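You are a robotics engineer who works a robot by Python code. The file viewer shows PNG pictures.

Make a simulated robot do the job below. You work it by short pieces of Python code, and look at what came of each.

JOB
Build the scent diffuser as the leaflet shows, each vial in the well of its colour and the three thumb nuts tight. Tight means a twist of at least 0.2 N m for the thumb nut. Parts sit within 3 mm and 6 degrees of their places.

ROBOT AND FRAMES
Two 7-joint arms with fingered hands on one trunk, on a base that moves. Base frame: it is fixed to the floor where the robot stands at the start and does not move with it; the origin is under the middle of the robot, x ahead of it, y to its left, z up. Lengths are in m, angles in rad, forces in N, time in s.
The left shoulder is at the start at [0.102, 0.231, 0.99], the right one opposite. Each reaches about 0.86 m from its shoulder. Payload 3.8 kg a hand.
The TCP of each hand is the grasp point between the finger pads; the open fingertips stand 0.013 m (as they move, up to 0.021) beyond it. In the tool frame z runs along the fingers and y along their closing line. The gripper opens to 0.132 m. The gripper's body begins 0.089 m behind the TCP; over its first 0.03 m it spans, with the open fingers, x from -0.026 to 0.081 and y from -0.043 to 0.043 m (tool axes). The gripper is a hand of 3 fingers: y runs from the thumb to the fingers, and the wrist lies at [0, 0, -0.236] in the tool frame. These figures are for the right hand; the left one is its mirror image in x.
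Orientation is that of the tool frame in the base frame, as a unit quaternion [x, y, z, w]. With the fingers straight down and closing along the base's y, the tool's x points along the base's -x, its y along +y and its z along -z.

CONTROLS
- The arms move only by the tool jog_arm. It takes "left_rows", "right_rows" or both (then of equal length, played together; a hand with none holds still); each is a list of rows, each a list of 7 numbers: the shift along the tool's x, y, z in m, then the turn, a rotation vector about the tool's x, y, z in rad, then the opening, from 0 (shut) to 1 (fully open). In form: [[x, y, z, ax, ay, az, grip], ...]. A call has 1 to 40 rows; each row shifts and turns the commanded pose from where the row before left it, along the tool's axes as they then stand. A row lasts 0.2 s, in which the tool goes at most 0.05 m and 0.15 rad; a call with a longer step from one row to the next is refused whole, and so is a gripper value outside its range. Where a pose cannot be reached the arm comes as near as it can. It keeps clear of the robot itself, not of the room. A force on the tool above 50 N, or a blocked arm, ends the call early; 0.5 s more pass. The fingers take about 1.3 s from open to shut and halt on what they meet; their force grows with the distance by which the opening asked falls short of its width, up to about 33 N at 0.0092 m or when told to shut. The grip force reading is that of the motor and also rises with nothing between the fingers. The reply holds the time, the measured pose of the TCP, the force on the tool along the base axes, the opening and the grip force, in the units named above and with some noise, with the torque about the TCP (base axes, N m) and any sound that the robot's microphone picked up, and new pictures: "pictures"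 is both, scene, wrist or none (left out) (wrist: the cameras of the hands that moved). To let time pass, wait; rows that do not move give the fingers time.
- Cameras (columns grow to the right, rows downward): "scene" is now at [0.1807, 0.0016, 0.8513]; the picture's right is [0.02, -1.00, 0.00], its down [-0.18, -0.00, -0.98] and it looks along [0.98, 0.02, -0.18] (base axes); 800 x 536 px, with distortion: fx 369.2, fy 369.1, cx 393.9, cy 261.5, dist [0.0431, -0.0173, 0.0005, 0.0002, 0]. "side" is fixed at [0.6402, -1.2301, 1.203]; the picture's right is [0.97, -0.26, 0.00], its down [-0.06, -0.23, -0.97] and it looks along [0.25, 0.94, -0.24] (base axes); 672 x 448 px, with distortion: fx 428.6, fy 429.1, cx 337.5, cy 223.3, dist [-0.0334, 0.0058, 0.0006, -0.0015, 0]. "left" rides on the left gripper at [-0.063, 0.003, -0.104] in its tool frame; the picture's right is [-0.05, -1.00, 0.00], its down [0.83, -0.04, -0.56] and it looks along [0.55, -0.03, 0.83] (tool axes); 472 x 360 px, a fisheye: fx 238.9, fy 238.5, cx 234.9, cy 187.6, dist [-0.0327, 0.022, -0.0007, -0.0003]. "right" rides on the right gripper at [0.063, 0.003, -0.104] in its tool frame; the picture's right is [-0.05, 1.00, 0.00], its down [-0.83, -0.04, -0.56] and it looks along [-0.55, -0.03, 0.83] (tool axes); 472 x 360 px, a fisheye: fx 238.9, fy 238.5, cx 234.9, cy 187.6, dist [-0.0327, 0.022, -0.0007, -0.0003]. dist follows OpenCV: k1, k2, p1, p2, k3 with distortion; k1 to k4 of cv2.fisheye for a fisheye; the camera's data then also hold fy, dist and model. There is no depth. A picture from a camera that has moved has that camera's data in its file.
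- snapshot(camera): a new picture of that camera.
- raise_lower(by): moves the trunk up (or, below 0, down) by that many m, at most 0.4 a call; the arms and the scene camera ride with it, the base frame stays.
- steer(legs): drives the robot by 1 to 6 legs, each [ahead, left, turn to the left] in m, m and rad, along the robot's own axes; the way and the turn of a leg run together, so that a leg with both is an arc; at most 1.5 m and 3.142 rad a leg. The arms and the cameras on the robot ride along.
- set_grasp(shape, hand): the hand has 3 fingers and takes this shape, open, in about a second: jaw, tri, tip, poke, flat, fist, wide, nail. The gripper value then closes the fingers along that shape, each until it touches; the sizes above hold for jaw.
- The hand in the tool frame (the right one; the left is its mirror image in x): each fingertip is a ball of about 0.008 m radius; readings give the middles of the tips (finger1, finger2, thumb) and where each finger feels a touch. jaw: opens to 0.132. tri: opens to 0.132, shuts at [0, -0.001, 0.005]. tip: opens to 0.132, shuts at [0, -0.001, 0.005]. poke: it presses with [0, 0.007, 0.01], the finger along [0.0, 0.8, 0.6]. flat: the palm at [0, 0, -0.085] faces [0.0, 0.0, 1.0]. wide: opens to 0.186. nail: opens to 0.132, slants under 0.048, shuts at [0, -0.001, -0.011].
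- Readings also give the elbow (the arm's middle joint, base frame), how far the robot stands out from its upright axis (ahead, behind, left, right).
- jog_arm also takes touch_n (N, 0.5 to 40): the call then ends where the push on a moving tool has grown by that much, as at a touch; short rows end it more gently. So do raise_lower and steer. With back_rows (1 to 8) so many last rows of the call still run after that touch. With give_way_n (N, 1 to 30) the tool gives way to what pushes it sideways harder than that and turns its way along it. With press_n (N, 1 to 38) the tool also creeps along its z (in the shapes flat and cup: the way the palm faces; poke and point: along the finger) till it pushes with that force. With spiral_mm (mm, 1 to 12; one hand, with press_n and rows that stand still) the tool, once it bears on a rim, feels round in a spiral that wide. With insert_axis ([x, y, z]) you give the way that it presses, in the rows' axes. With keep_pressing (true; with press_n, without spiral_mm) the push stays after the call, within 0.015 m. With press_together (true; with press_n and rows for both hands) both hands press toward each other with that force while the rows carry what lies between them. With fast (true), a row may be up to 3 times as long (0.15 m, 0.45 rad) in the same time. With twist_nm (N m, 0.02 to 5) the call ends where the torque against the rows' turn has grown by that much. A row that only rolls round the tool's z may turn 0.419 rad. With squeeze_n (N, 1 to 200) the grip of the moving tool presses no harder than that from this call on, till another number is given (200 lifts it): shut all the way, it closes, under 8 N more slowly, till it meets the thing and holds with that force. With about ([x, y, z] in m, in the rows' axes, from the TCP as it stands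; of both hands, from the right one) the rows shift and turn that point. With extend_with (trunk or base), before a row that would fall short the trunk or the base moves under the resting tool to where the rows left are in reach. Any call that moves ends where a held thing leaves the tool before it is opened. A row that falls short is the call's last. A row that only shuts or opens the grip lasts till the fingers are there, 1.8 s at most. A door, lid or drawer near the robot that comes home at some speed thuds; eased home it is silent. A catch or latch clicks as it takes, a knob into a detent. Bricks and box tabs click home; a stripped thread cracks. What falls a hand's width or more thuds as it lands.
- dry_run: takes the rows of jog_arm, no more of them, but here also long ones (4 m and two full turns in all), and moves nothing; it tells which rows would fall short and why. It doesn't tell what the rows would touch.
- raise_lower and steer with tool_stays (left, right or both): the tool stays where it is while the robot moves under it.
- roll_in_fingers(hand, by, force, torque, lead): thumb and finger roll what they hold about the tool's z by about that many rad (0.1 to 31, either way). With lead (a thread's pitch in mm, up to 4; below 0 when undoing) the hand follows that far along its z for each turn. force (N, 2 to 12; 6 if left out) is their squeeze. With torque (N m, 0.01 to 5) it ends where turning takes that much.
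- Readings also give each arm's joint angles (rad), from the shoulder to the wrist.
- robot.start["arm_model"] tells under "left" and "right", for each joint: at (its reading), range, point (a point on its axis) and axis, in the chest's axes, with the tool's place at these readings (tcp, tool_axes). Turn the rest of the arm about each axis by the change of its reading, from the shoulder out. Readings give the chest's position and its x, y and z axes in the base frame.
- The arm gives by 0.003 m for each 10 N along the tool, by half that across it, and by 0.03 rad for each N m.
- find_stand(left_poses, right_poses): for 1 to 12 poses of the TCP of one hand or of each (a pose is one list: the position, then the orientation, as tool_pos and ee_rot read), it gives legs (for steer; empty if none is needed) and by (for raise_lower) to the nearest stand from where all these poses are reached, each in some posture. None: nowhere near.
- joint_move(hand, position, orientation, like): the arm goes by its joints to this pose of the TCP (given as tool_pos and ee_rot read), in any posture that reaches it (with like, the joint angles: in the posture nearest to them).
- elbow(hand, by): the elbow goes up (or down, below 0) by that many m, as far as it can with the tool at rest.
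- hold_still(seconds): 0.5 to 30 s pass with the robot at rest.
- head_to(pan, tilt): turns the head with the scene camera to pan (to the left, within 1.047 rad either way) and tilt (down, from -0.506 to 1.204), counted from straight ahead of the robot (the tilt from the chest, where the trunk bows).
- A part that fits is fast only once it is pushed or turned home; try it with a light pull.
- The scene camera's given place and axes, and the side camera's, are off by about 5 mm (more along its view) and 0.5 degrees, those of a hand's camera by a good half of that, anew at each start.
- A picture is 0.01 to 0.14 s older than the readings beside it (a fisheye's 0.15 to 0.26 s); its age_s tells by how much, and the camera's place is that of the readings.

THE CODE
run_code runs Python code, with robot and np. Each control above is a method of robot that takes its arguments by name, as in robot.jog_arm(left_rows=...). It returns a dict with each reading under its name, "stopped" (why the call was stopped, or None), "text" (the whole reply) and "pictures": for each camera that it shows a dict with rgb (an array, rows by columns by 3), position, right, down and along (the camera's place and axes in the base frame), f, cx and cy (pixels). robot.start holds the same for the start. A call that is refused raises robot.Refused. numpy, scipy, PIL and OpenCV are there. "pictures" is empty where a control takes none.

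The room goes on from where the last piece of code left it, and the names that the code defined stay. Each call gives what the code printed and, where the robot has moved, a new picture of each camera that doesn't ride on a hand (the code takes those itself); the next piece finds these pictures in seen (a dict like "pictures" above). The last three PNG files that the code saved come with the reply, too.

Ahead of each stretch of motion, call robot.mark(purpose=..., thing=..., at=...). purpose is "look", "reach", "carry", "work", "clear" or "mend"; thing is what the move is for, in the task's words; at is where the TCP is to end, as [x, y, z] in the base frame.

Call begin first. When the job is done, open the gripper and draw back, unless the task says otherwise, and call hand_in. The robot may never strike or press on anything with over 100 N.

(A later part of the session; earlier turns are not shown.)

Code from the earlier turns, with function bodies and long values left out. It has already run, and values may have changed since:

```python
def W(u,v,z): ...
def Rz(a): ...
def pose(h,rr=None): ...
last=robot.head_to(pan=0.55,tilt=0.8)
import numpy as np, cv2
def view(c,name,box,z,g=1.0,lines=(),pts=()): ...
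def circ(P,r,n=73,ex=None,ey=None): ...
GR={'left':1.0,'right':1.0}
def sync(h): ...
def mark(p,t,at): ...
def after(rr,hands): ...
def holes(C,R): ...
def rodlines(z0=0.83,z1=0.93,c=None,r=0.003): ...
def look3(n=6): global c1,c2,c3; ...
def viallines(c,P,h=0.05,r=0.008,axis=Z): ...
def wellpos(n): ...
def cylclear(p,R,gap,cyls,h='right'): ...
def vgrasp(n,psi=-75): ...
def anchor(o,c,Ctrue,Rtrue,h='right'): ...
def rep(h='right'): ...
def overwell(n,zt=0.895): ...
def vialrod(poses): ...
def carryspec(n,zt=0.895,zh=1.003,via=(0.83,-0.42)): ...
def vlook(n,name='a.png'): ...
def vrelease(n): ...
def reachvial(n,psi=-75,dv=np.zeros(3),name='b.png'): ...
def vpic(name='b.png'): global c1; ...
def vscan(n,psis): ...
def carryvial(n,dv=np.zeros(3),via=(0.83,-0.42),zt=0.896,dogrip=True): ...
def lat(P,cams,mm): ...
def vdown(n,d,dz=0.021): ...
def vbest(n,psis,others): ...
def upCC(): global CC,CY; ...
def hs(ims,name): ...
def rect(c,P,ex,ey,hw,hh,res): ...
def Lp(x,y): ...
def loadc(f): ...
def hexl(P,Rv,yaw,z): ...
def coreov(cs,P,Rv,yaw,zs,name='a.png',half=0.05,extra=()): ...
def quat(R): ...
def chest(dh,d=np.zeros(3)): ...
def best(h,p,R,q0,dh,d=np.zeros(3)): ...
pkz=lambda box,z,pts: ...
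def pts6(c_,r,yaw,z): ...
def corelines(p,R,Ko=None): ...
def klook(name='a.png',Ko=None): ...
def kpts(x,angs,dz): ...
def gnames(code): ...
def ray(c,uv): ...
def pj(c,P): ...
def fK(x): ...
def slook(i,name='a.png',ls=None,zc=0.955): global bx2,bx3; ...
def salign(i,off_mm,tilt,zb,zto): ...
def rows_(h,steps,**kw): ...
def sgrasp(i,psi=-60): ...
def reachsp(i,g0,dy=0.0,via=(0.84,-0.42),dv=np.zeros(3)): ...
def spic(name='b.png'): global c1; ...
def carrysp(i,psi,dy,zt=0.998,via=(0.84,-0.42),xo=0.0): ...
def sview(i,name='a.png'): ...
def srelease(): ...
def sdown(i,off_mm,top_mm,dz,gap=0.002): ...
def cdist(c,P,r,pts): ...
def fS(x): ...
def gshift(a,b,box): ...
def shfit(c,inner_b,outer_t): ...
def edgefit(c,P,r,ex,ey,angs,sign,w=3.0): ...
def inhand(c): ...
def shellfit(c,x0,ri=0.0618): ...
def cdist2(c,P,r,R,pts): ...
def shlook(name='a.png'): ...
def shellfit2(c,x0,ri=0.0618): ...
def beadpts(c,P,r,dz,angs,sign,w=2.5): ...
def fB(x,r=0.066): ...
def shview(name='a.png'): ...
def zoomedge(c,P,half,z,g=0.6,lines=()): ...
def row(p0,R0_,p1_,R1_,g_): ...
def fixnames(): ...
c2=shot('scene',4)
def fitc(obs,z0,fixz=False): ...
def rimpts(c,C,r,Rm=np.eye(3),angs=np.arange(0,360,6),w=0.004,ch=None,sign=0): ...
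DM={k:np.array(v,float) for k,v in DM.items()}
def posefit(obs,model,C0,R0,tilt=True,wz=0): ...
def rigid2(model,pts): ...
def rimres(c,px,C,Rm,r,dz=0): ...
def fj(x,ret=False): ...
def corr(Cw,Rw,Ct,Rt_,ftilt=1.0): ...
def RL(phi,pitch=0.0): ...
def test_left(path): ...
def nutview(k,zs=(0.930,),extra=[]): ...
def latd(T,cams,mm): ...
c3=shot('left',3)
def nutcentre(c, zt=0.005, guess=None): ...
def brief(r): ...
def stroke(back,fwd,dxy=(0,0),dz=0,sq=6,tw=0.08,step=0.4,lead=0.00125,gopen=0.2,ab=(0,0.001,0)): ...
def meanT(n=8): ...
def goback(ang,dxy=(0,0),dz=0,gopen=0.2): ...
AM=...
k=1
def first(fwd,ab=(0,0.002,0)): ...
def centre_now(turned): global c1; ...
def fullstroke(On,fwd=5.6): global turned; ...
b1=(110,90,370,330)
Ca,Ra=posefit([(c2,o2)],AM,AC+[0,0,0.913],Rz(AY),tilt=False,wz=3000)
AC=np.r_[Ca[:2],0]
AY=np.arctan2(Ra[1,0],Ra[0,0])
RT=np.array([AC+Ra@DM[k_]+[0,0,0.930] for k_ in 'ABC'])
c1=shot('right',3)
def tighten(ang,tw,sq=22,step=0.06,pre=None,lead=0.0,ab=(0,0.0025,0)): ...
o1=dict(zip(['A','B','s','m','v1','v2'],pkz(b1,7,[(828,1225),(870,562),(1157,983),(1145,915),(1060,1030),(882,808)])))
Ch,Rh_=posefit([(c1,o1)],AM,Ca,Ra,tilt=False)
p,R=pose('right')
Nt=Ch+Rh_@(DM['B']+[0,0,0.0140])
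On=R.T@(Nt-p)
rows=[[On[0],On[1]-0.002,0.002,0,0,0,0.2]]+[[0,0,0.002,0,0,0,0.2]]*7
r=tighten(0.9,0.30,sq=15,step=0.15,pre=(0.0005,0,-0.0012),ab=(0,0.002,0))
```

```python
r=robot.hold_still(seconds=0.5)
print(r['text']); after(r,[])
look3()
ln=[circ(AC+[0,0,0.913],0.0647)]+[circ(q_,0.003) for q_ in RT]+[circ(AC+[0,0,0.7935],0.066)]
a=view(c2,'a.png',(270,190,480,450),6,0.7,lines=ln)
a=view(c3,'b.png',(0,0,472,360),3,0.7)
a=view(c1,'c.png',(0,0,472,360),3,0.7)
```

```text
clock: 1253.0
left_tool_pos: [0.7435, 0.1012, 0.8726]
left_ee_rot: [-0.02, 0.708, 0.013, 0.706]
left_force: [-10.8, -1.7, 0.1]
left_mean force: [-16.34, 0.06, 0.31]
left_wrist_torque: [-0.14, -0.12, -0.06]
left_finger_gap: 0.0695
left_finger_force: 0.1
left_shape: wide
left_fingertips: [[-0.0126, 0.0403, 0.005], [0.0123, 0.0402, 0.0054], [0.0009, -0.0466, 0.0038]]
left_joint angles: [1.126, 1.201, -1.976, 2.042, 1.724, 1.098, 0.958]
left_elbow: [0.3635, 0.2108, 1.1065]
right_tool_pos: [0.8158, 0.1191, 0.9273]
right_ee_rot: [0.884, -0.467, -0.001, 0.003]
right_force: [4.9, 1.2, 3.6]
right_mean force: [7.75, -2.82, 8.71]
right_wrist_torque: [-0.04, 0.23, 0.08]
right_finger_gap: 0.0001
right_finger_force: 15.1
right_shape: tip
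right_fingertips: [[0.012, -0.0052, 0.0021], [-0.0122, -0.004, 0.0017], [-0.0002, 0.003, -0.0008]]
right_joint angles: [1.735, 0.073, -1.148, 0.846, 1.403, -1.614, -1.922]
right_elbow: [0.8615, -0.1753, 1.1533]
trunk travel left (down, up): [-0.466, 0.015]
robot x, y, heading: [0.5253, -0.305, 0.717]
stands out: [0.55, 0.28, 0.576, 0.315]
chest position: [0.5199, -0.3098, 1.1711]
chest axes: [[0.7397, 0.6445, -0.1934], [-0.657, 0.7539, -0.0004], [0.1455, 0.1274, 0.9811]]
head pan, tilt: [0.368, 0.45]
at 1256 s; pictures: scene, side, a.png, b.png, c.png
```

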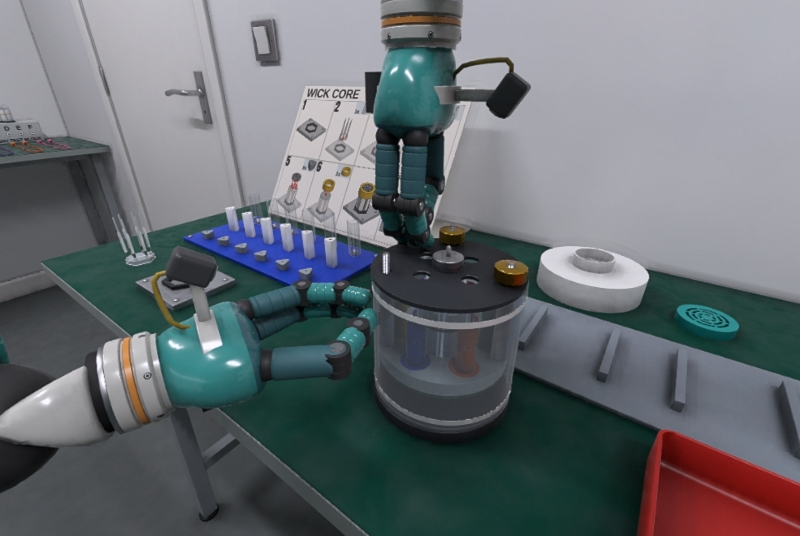

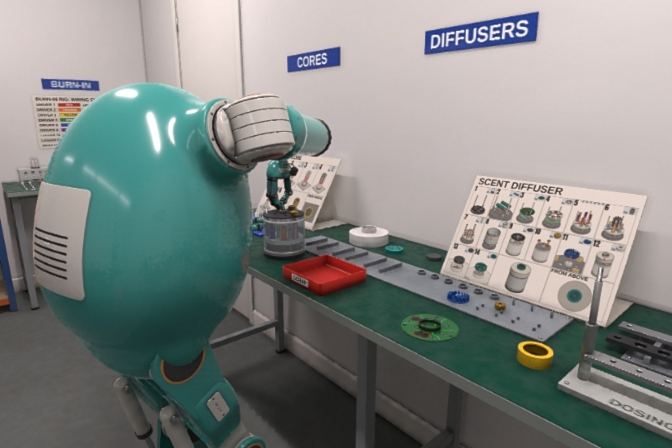

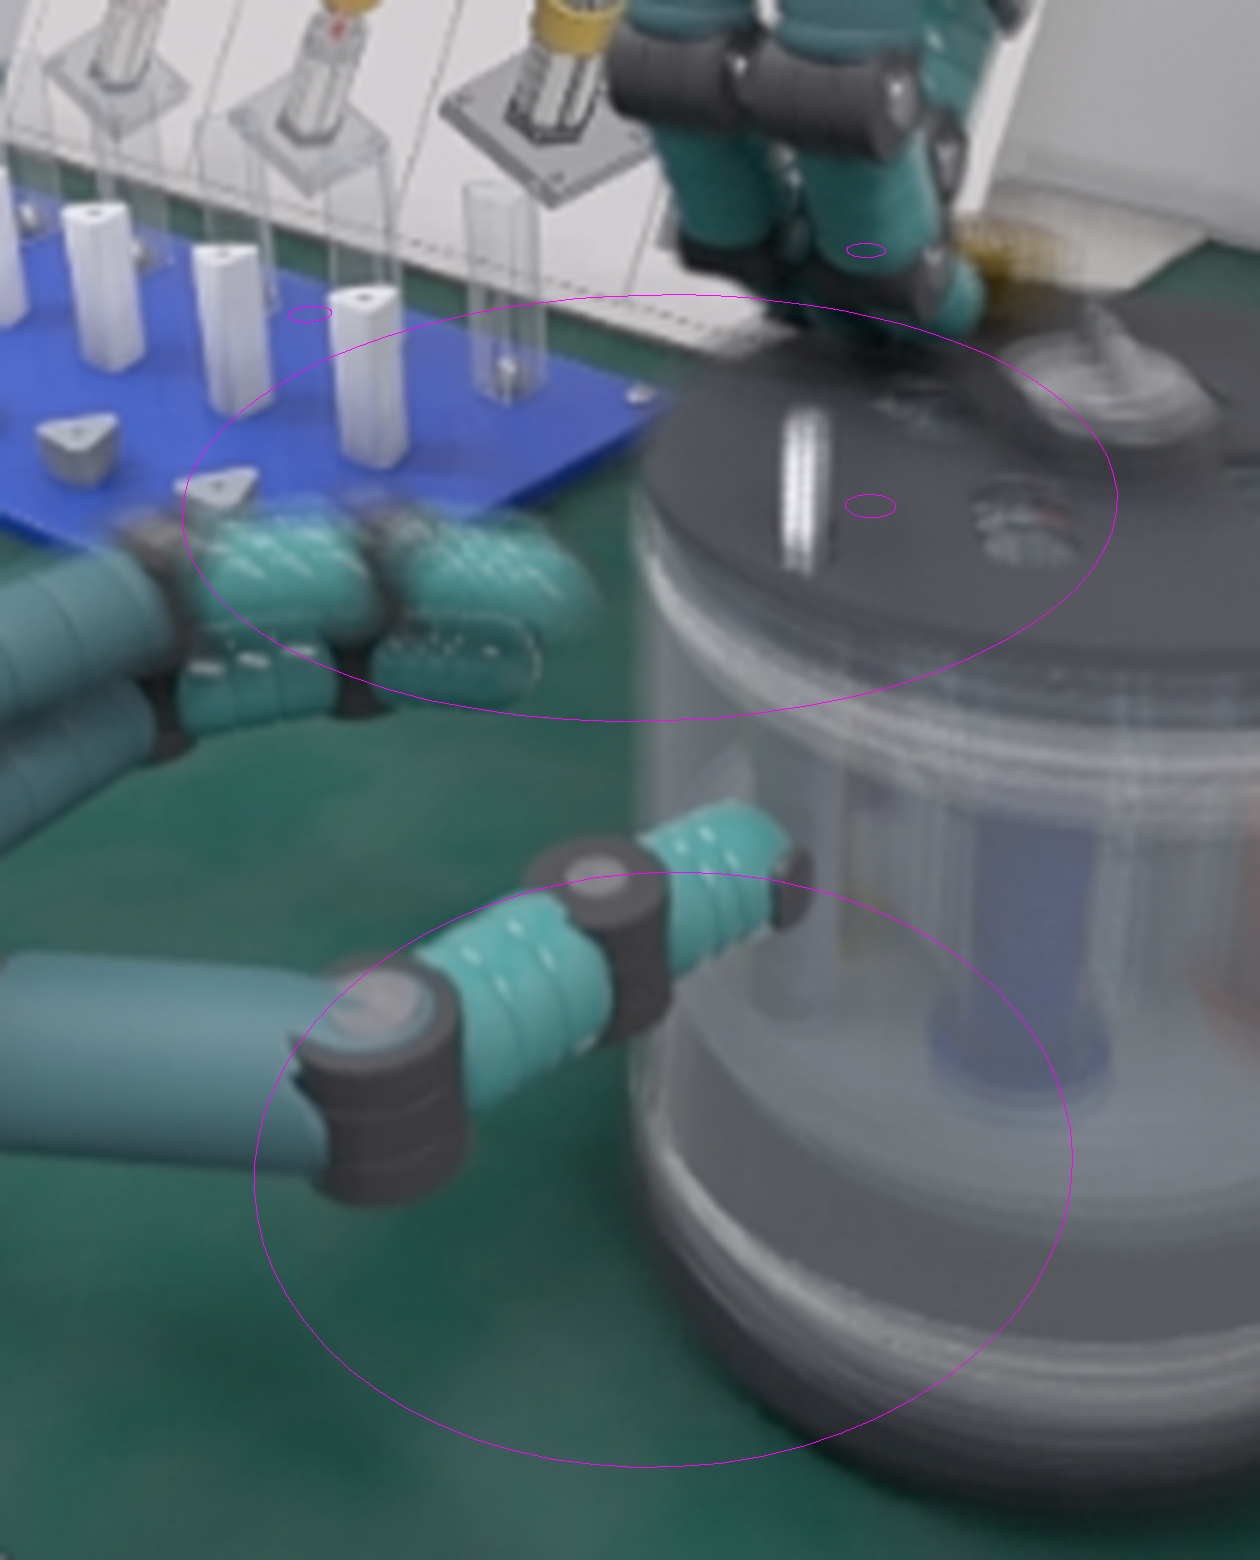

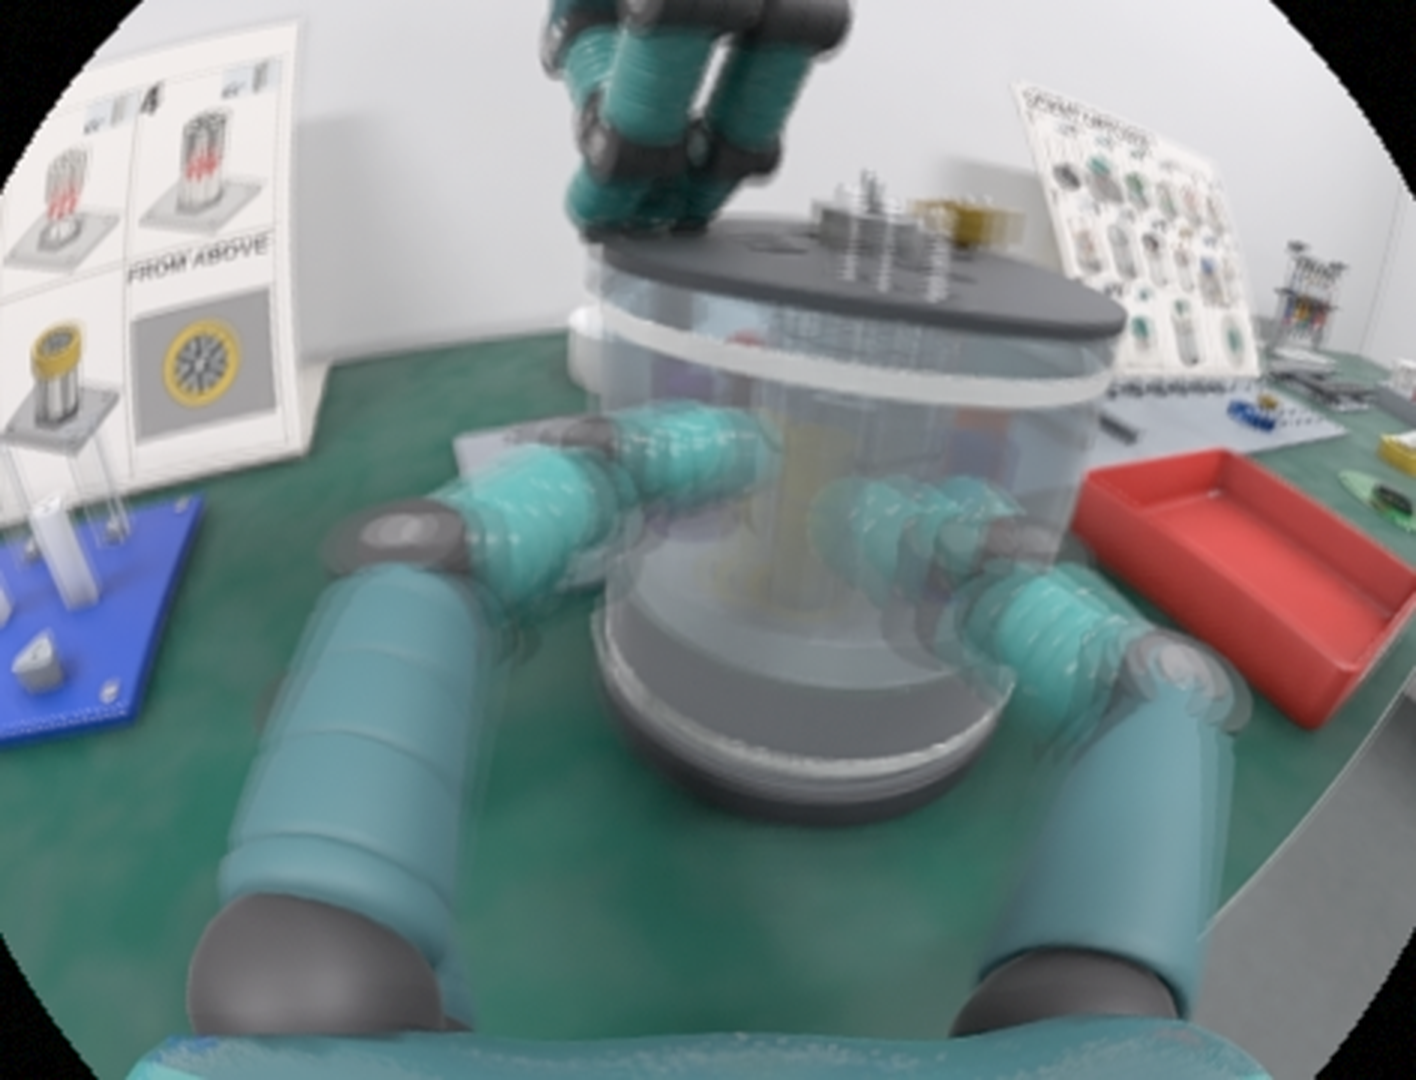

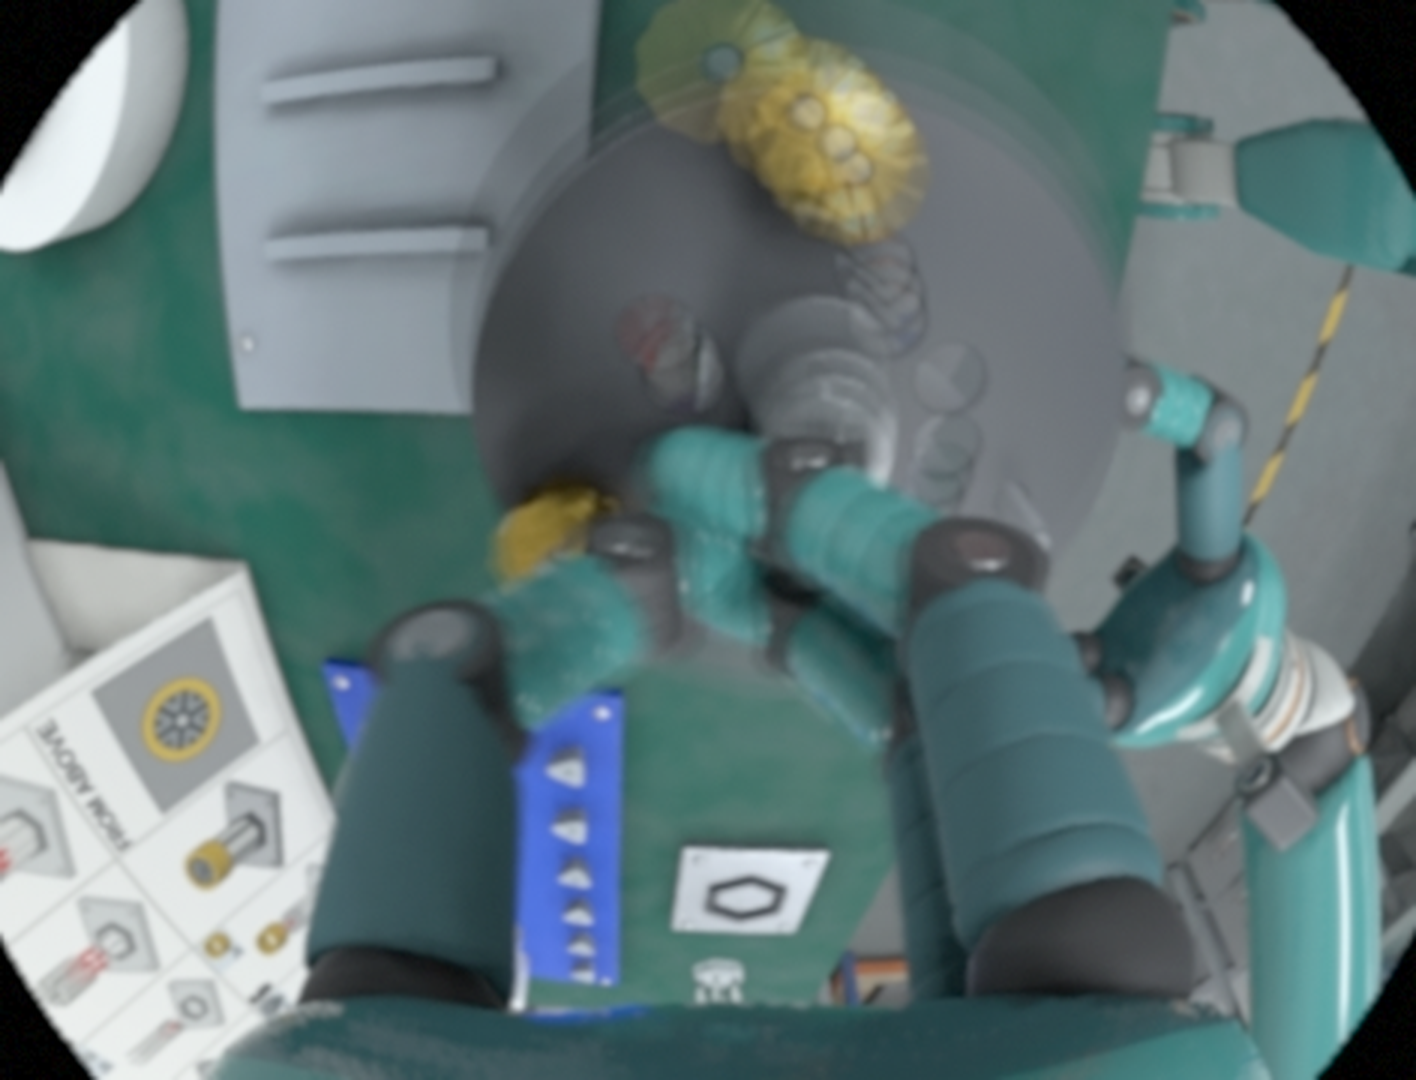

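```python
robot.mark(purpose='mend',thing='scent diffuser',at=[0.8158,0.1191,0.96])
lr=[[0,0,-0.015,0,0,0,0.3],[0,0,-0.015,0,0,0,0.5],[0,0,-0.005,0,0,0,0.8],[0,0,0,0,0,0,1.0],[0,0,0,0,0,0,1.0],[0,0,0,0,0,0,1.0]]
rr_=[[0,0,-0.012,0,0,0,0],[0,0,-0.015,0,0,0,0],[0,0,-0.008,0,0,0,0.1],[0,0,0,0,0,0,0.22],[0,0,0,0,0,0,0.22],[0,0,0,0,0,0,0.22]]
r=robot.jog_arm(left_rows=lr,right_rows=rr_)
GR['left']=1.0; GR['right']=0.22
print(r['text']); after(r,[]); sync('left'); sync('right')
look3()
a=view(c2,'a.png',(330,190,560,470),6,0.7)
a=view(c3,'b.png',(0,0,472,360),3,0.7)
a=view(c1,'c.png',(0,0,472,360),3,0.7)
```

```text
clock: 1259.2
left_tool_pos: [0.7162, 0.0997, 0.8749]
left_ee_rot: [-0.017, 0.706, 0.016, 0.707]
left_force: [0.1, -0.1, -0.1]
left_mean force: [0.21, -0.19, 0.01]
left_wrist_torque: [0.0, 0.02, 0.0]
left_finger_gap: 0.1852
left_finger_force: 0.1
left_shape: wide
left_fingertips: [[-0.0121, 0.1035, -0.0128], [0.0125, 0.1008, -0.0126], [0.0, -0.1017, -0.0155]]
left_joint angles: [1.087, 1.258, -1.995, 2.08, 1.653, 1.124, 0.963]
left_elbow: [0.3434, 0.2132, 1.11]
right_tool_pos: [0.8143, 0.1212, 0.9586]
right_ee_rot: [0.883, -0.469, -0.001, 0.003]
right_force: [0.3, 0.2, 0.6]
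right_mean force: [0.21, -0.08, -0.34]
right_wrist_torque: [-0.04, 0.0, -0.01]
right_finger_gap: 0.029
right_finger_force: 0.1
right_shape: tip
right_fingertips: [[0.0126, 0.0234, 0.0052], [-0.0122, 0.023, 0.005], [0.0004, -0.0238, 0.0038]]
right_joint angles: [1.782, 0.084, -1.114, 0.85, 1.422, -1.662, -1.913]
right_elbow: [0.8629, -0.1731, 1.1716]
left joints allow a turn about the tool's z of: [4.014, -1.92]
right joints allow a turn about the tool's z of: [4.887, -1.047]
trunk travel left (down, up): [-0.466, 0.015]
robot x, y, heading: [0.5254, -0.3049, 0.717]
stands out: [0.566, 0.28, 0.588, 0.316]
chest position: [0.5208, -0.3098, 1.1718]
chest axes: [[0.7397, 0.6443, -0.1944], [-0.6568, 0.754, 0.0], [0.1466, 0.1277, 0.9809]]
head pan, tilt: [0.368, 0.45]
at 1259 s; pictures: scene, side, a.png, b.png, c.png
```

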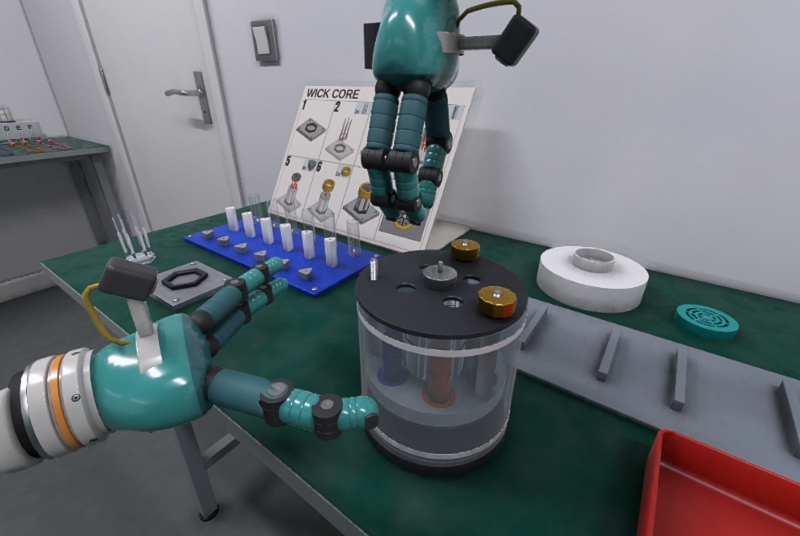

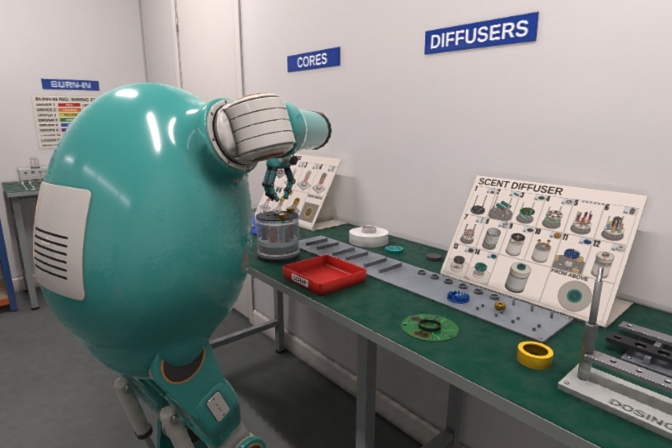

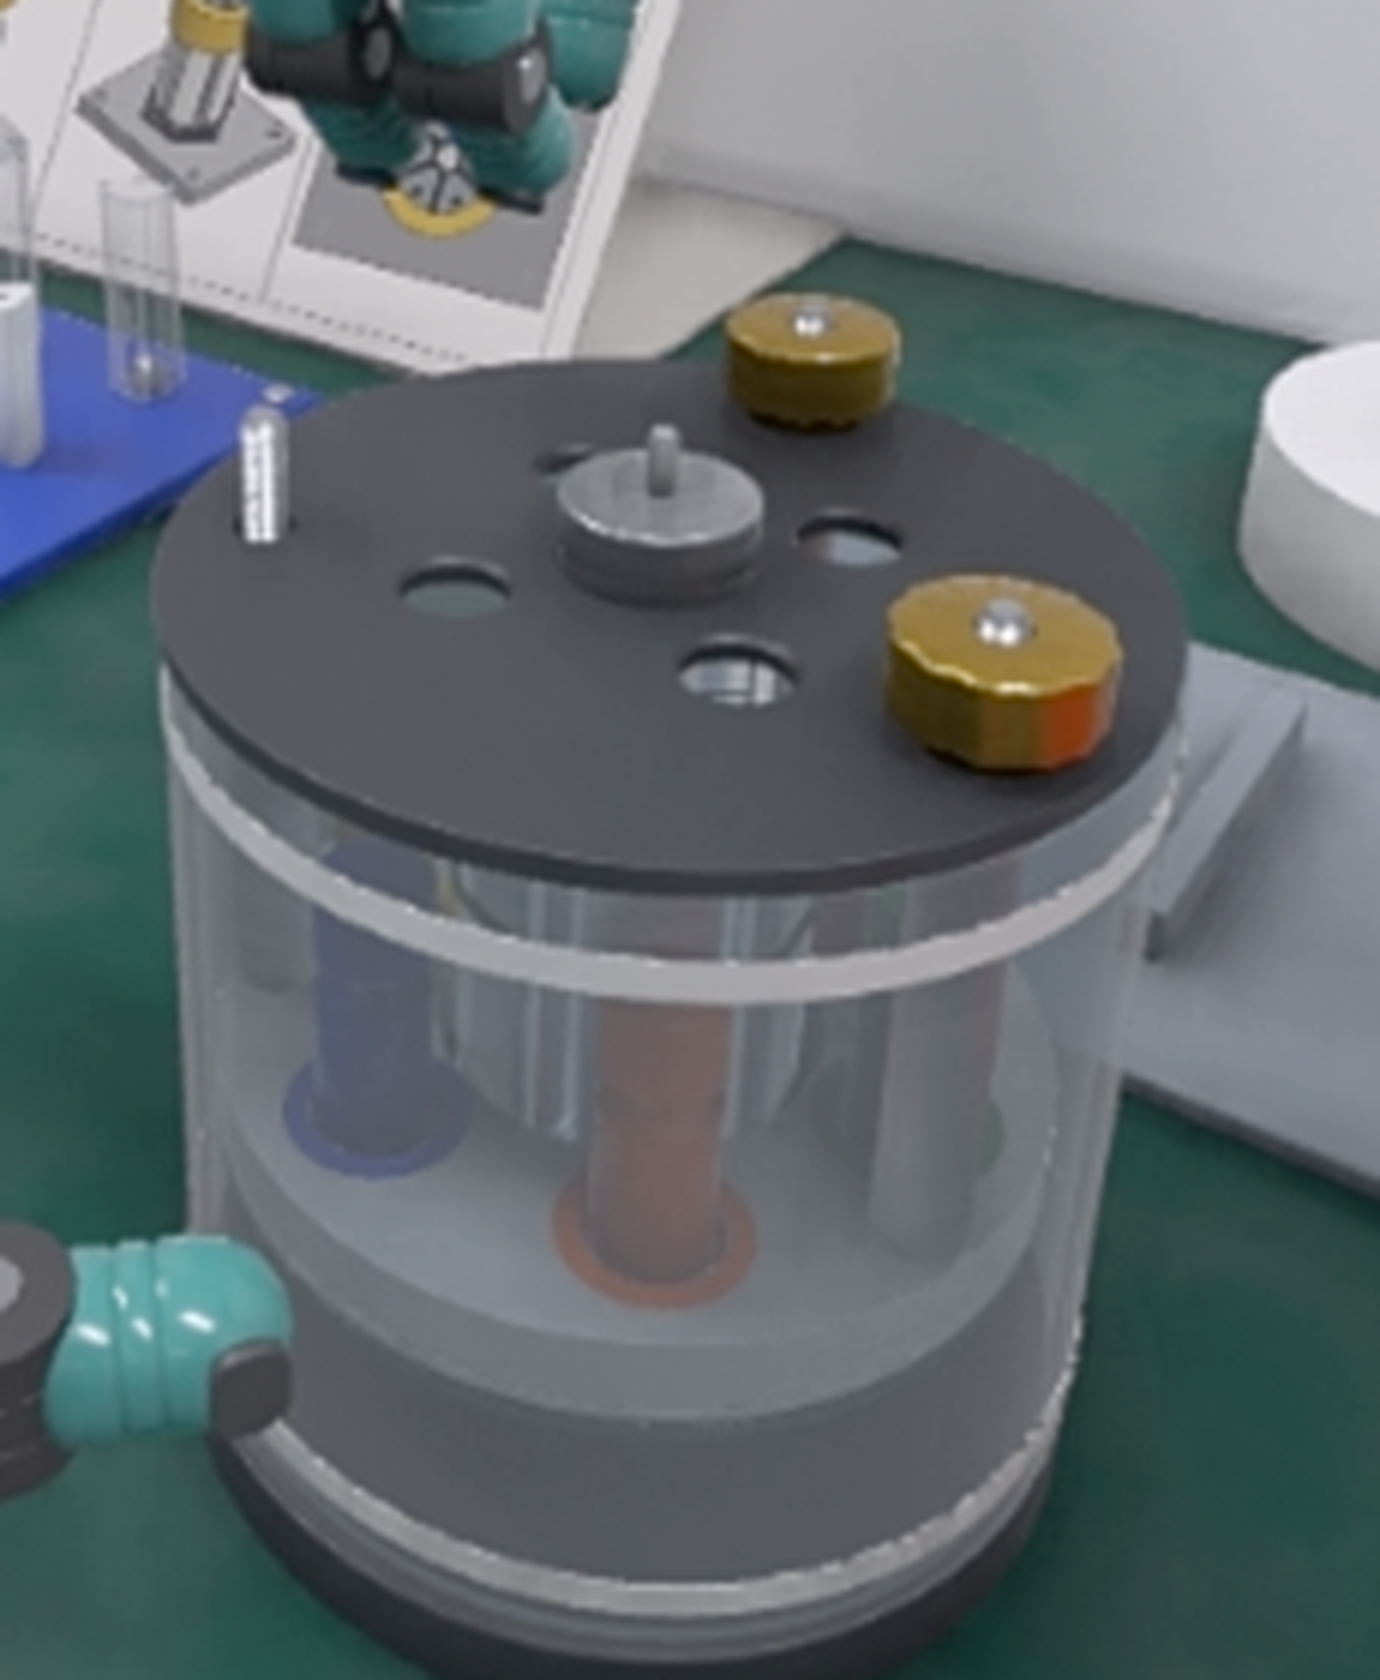

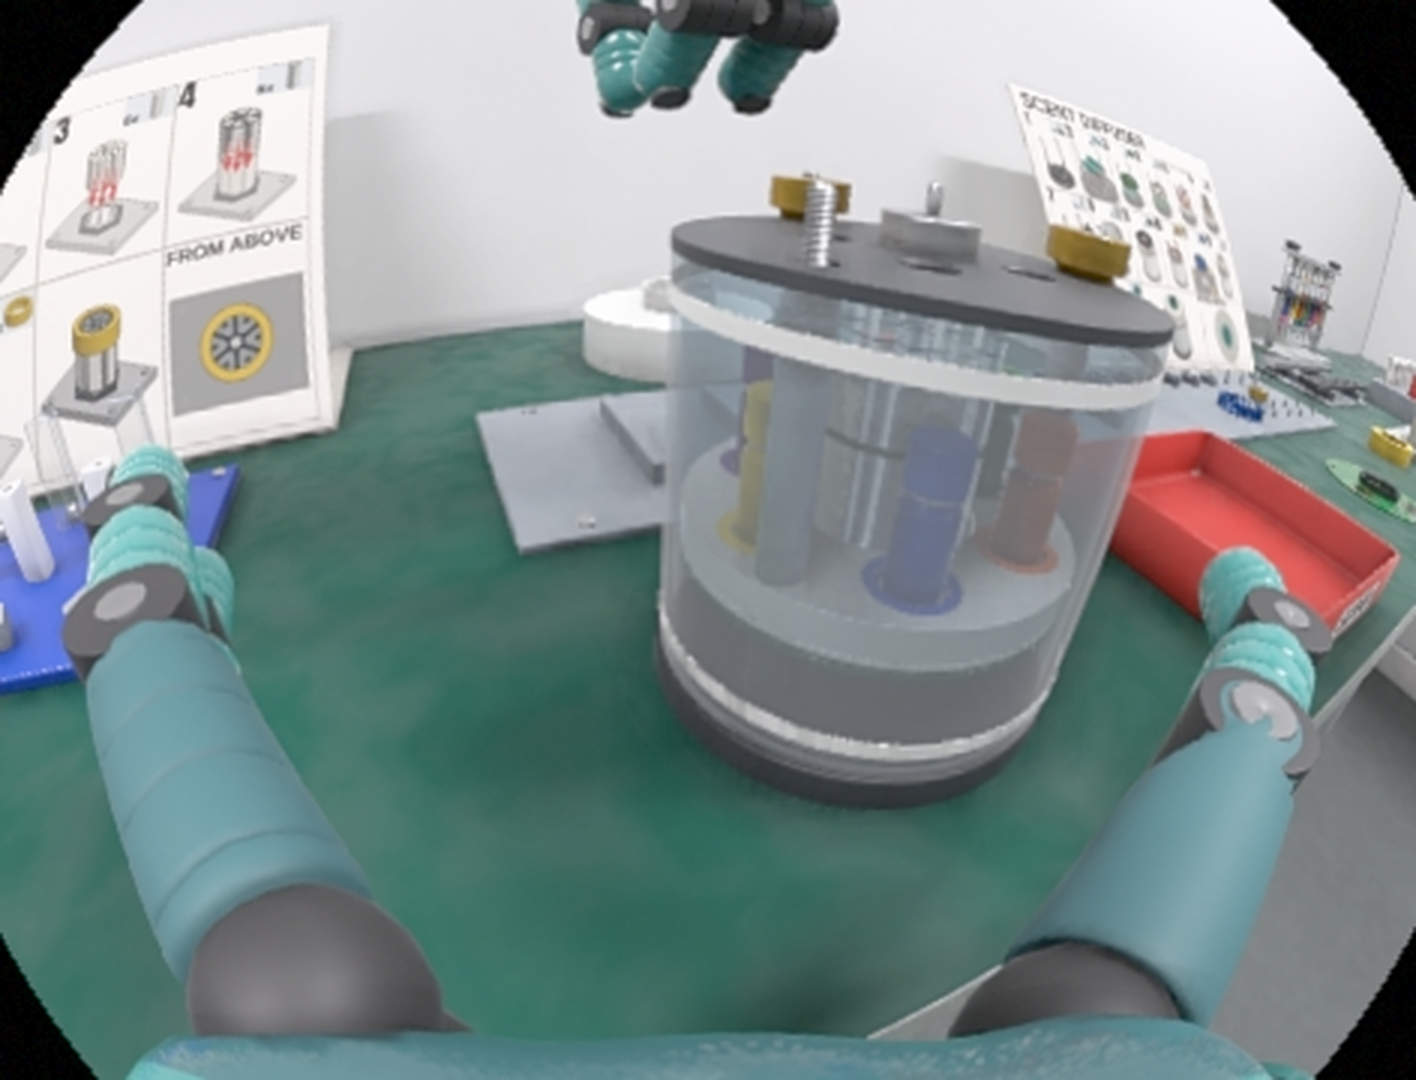

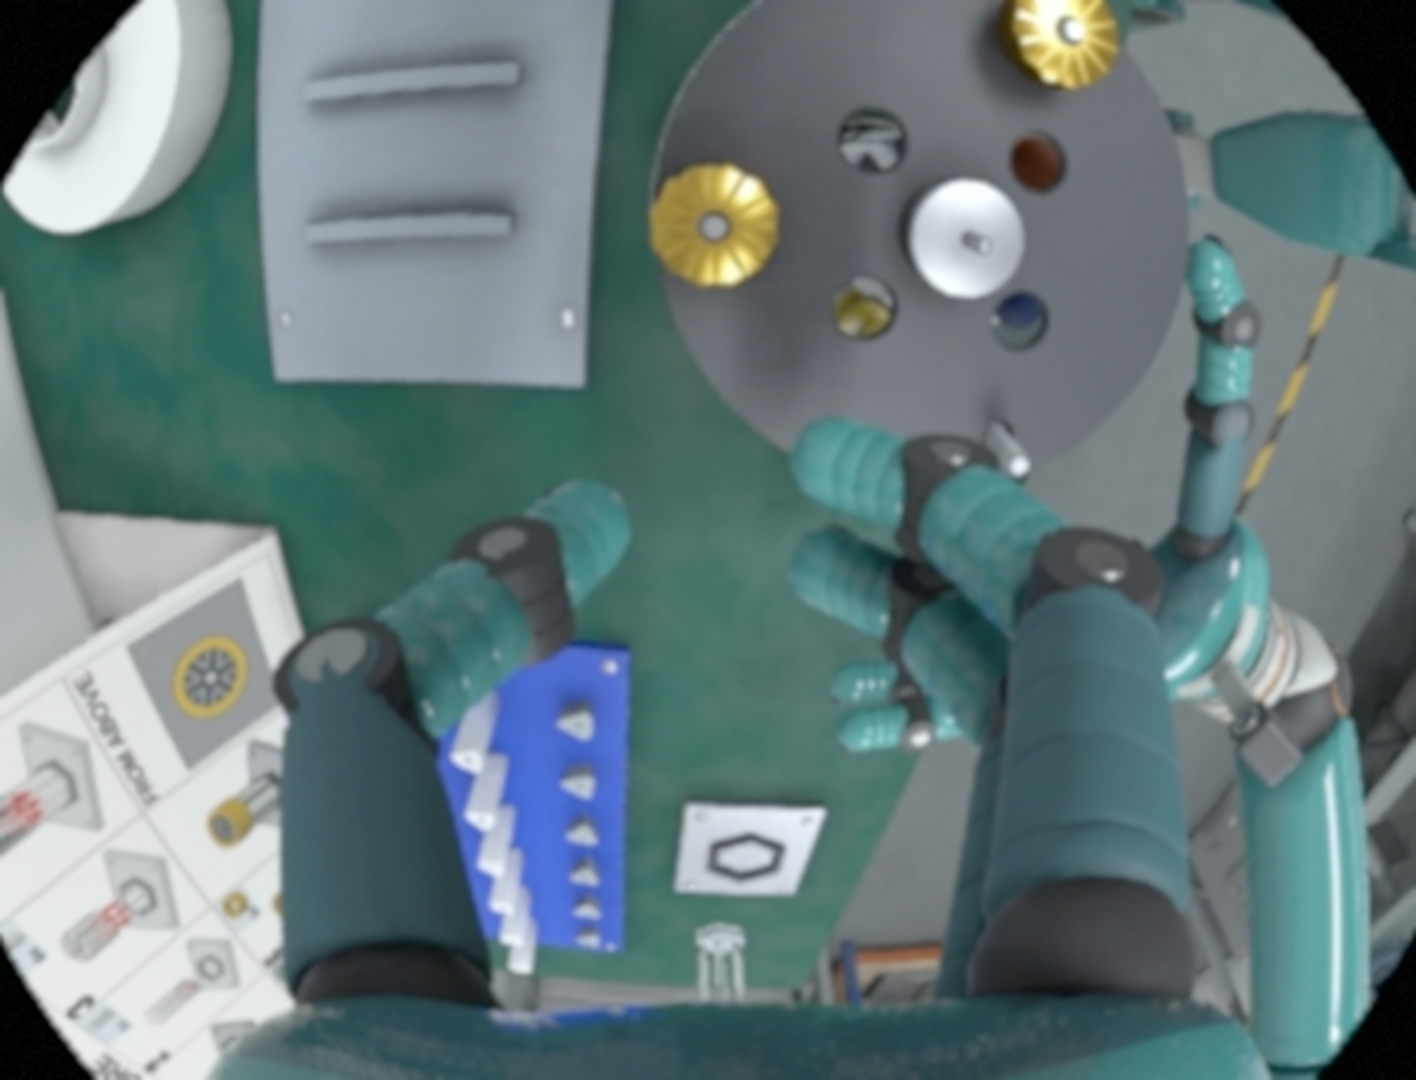

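```python
bq=(330,190,560,470)
o2=dict(zip(['A','B','C','s','m','v1','v4','v3'],pkz(bq,6,[(263,418),(812,308),(1003,612),(664,433),(661,496),(456,586),(738,670),(850,536)])))
Ca,Ra=posefit([(c2,o2)],AM,W(0.735,-0.29,0.913),Rz(AY),tilt=True)
Ca,Ra=posefit([(c2,o2)],AM,W(0.735,-0.29,0.913),Rz(AY),tilt=False,wz=3000)
o1=dict(zip(['A','B','C','s','m','v1','v4','v2','v3'],pkz((0,0,472,360),3,[(1018,464),(714,227),(1071,29),(985,245),(967,238),(1019,320),(1038,161),(864,308),(872,141)])))
Ch,Rh_=posefit([(c1,o1)],AM,Ca,Ra,tilt=True)
AC=np.r_[Ca[:2],0]; AY=np.arctan2(Ra[1,0],Ra[0,0]); RT=np.array([AC+Ra@DM[k_]+[0,0,0.930] for k_ in 'ABC'])
print('moved',np.linalg.norm(AC[:2]-W(0.7349,-0.2307,0)[:2]))
ln=[circ(AC+[0,0,0.913],0.0647),circ(AC+[0,0,0.7935],0.066),circ(AC+[0,0,0.840],0.059)]
a=view(c2,'a.png',(345,235,545,485),7,0.6,lines=ln)
a=view(c3,'b.png',(210,50,400,280),7,0.7)
```

```text
C [ 0.7435 -0.2913  0.9119] rot deg (u,v,z) [ 0.09 -0.74  5.86] res [ 0.3 -0.3  0.  -0.1  0.  -0.2  0.  -0.5 -0.1 -0.2  0.3  0.8 -0.2  0.4 -0.3  0.3]
C [ 0.7416 -0.2922  0.9129] rot deg (u,v,z) [0.   0.   5.81] res [-0.2 -0.7  0.2  0.3  0.6 -0.5  0.  -0.7 -0.1 -0.3 -0.1  0.6 -0.2  0.4 -0.1  0.6]
C [ 0.7402 -0.2921  0.9123] rot deg (u,v,z) [0.1  0.83 6.1 ] res [ 0.9  0.1  0.4  0.1  0.7 -0.2 -1.   0.  -0.1  0.2  0.   0.1 -0.6  0.4 -0.3 -0.3 -0.  -0.3]
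moved 0.06190893872527309
at 1259 s; pictures: a.png, b.png
```

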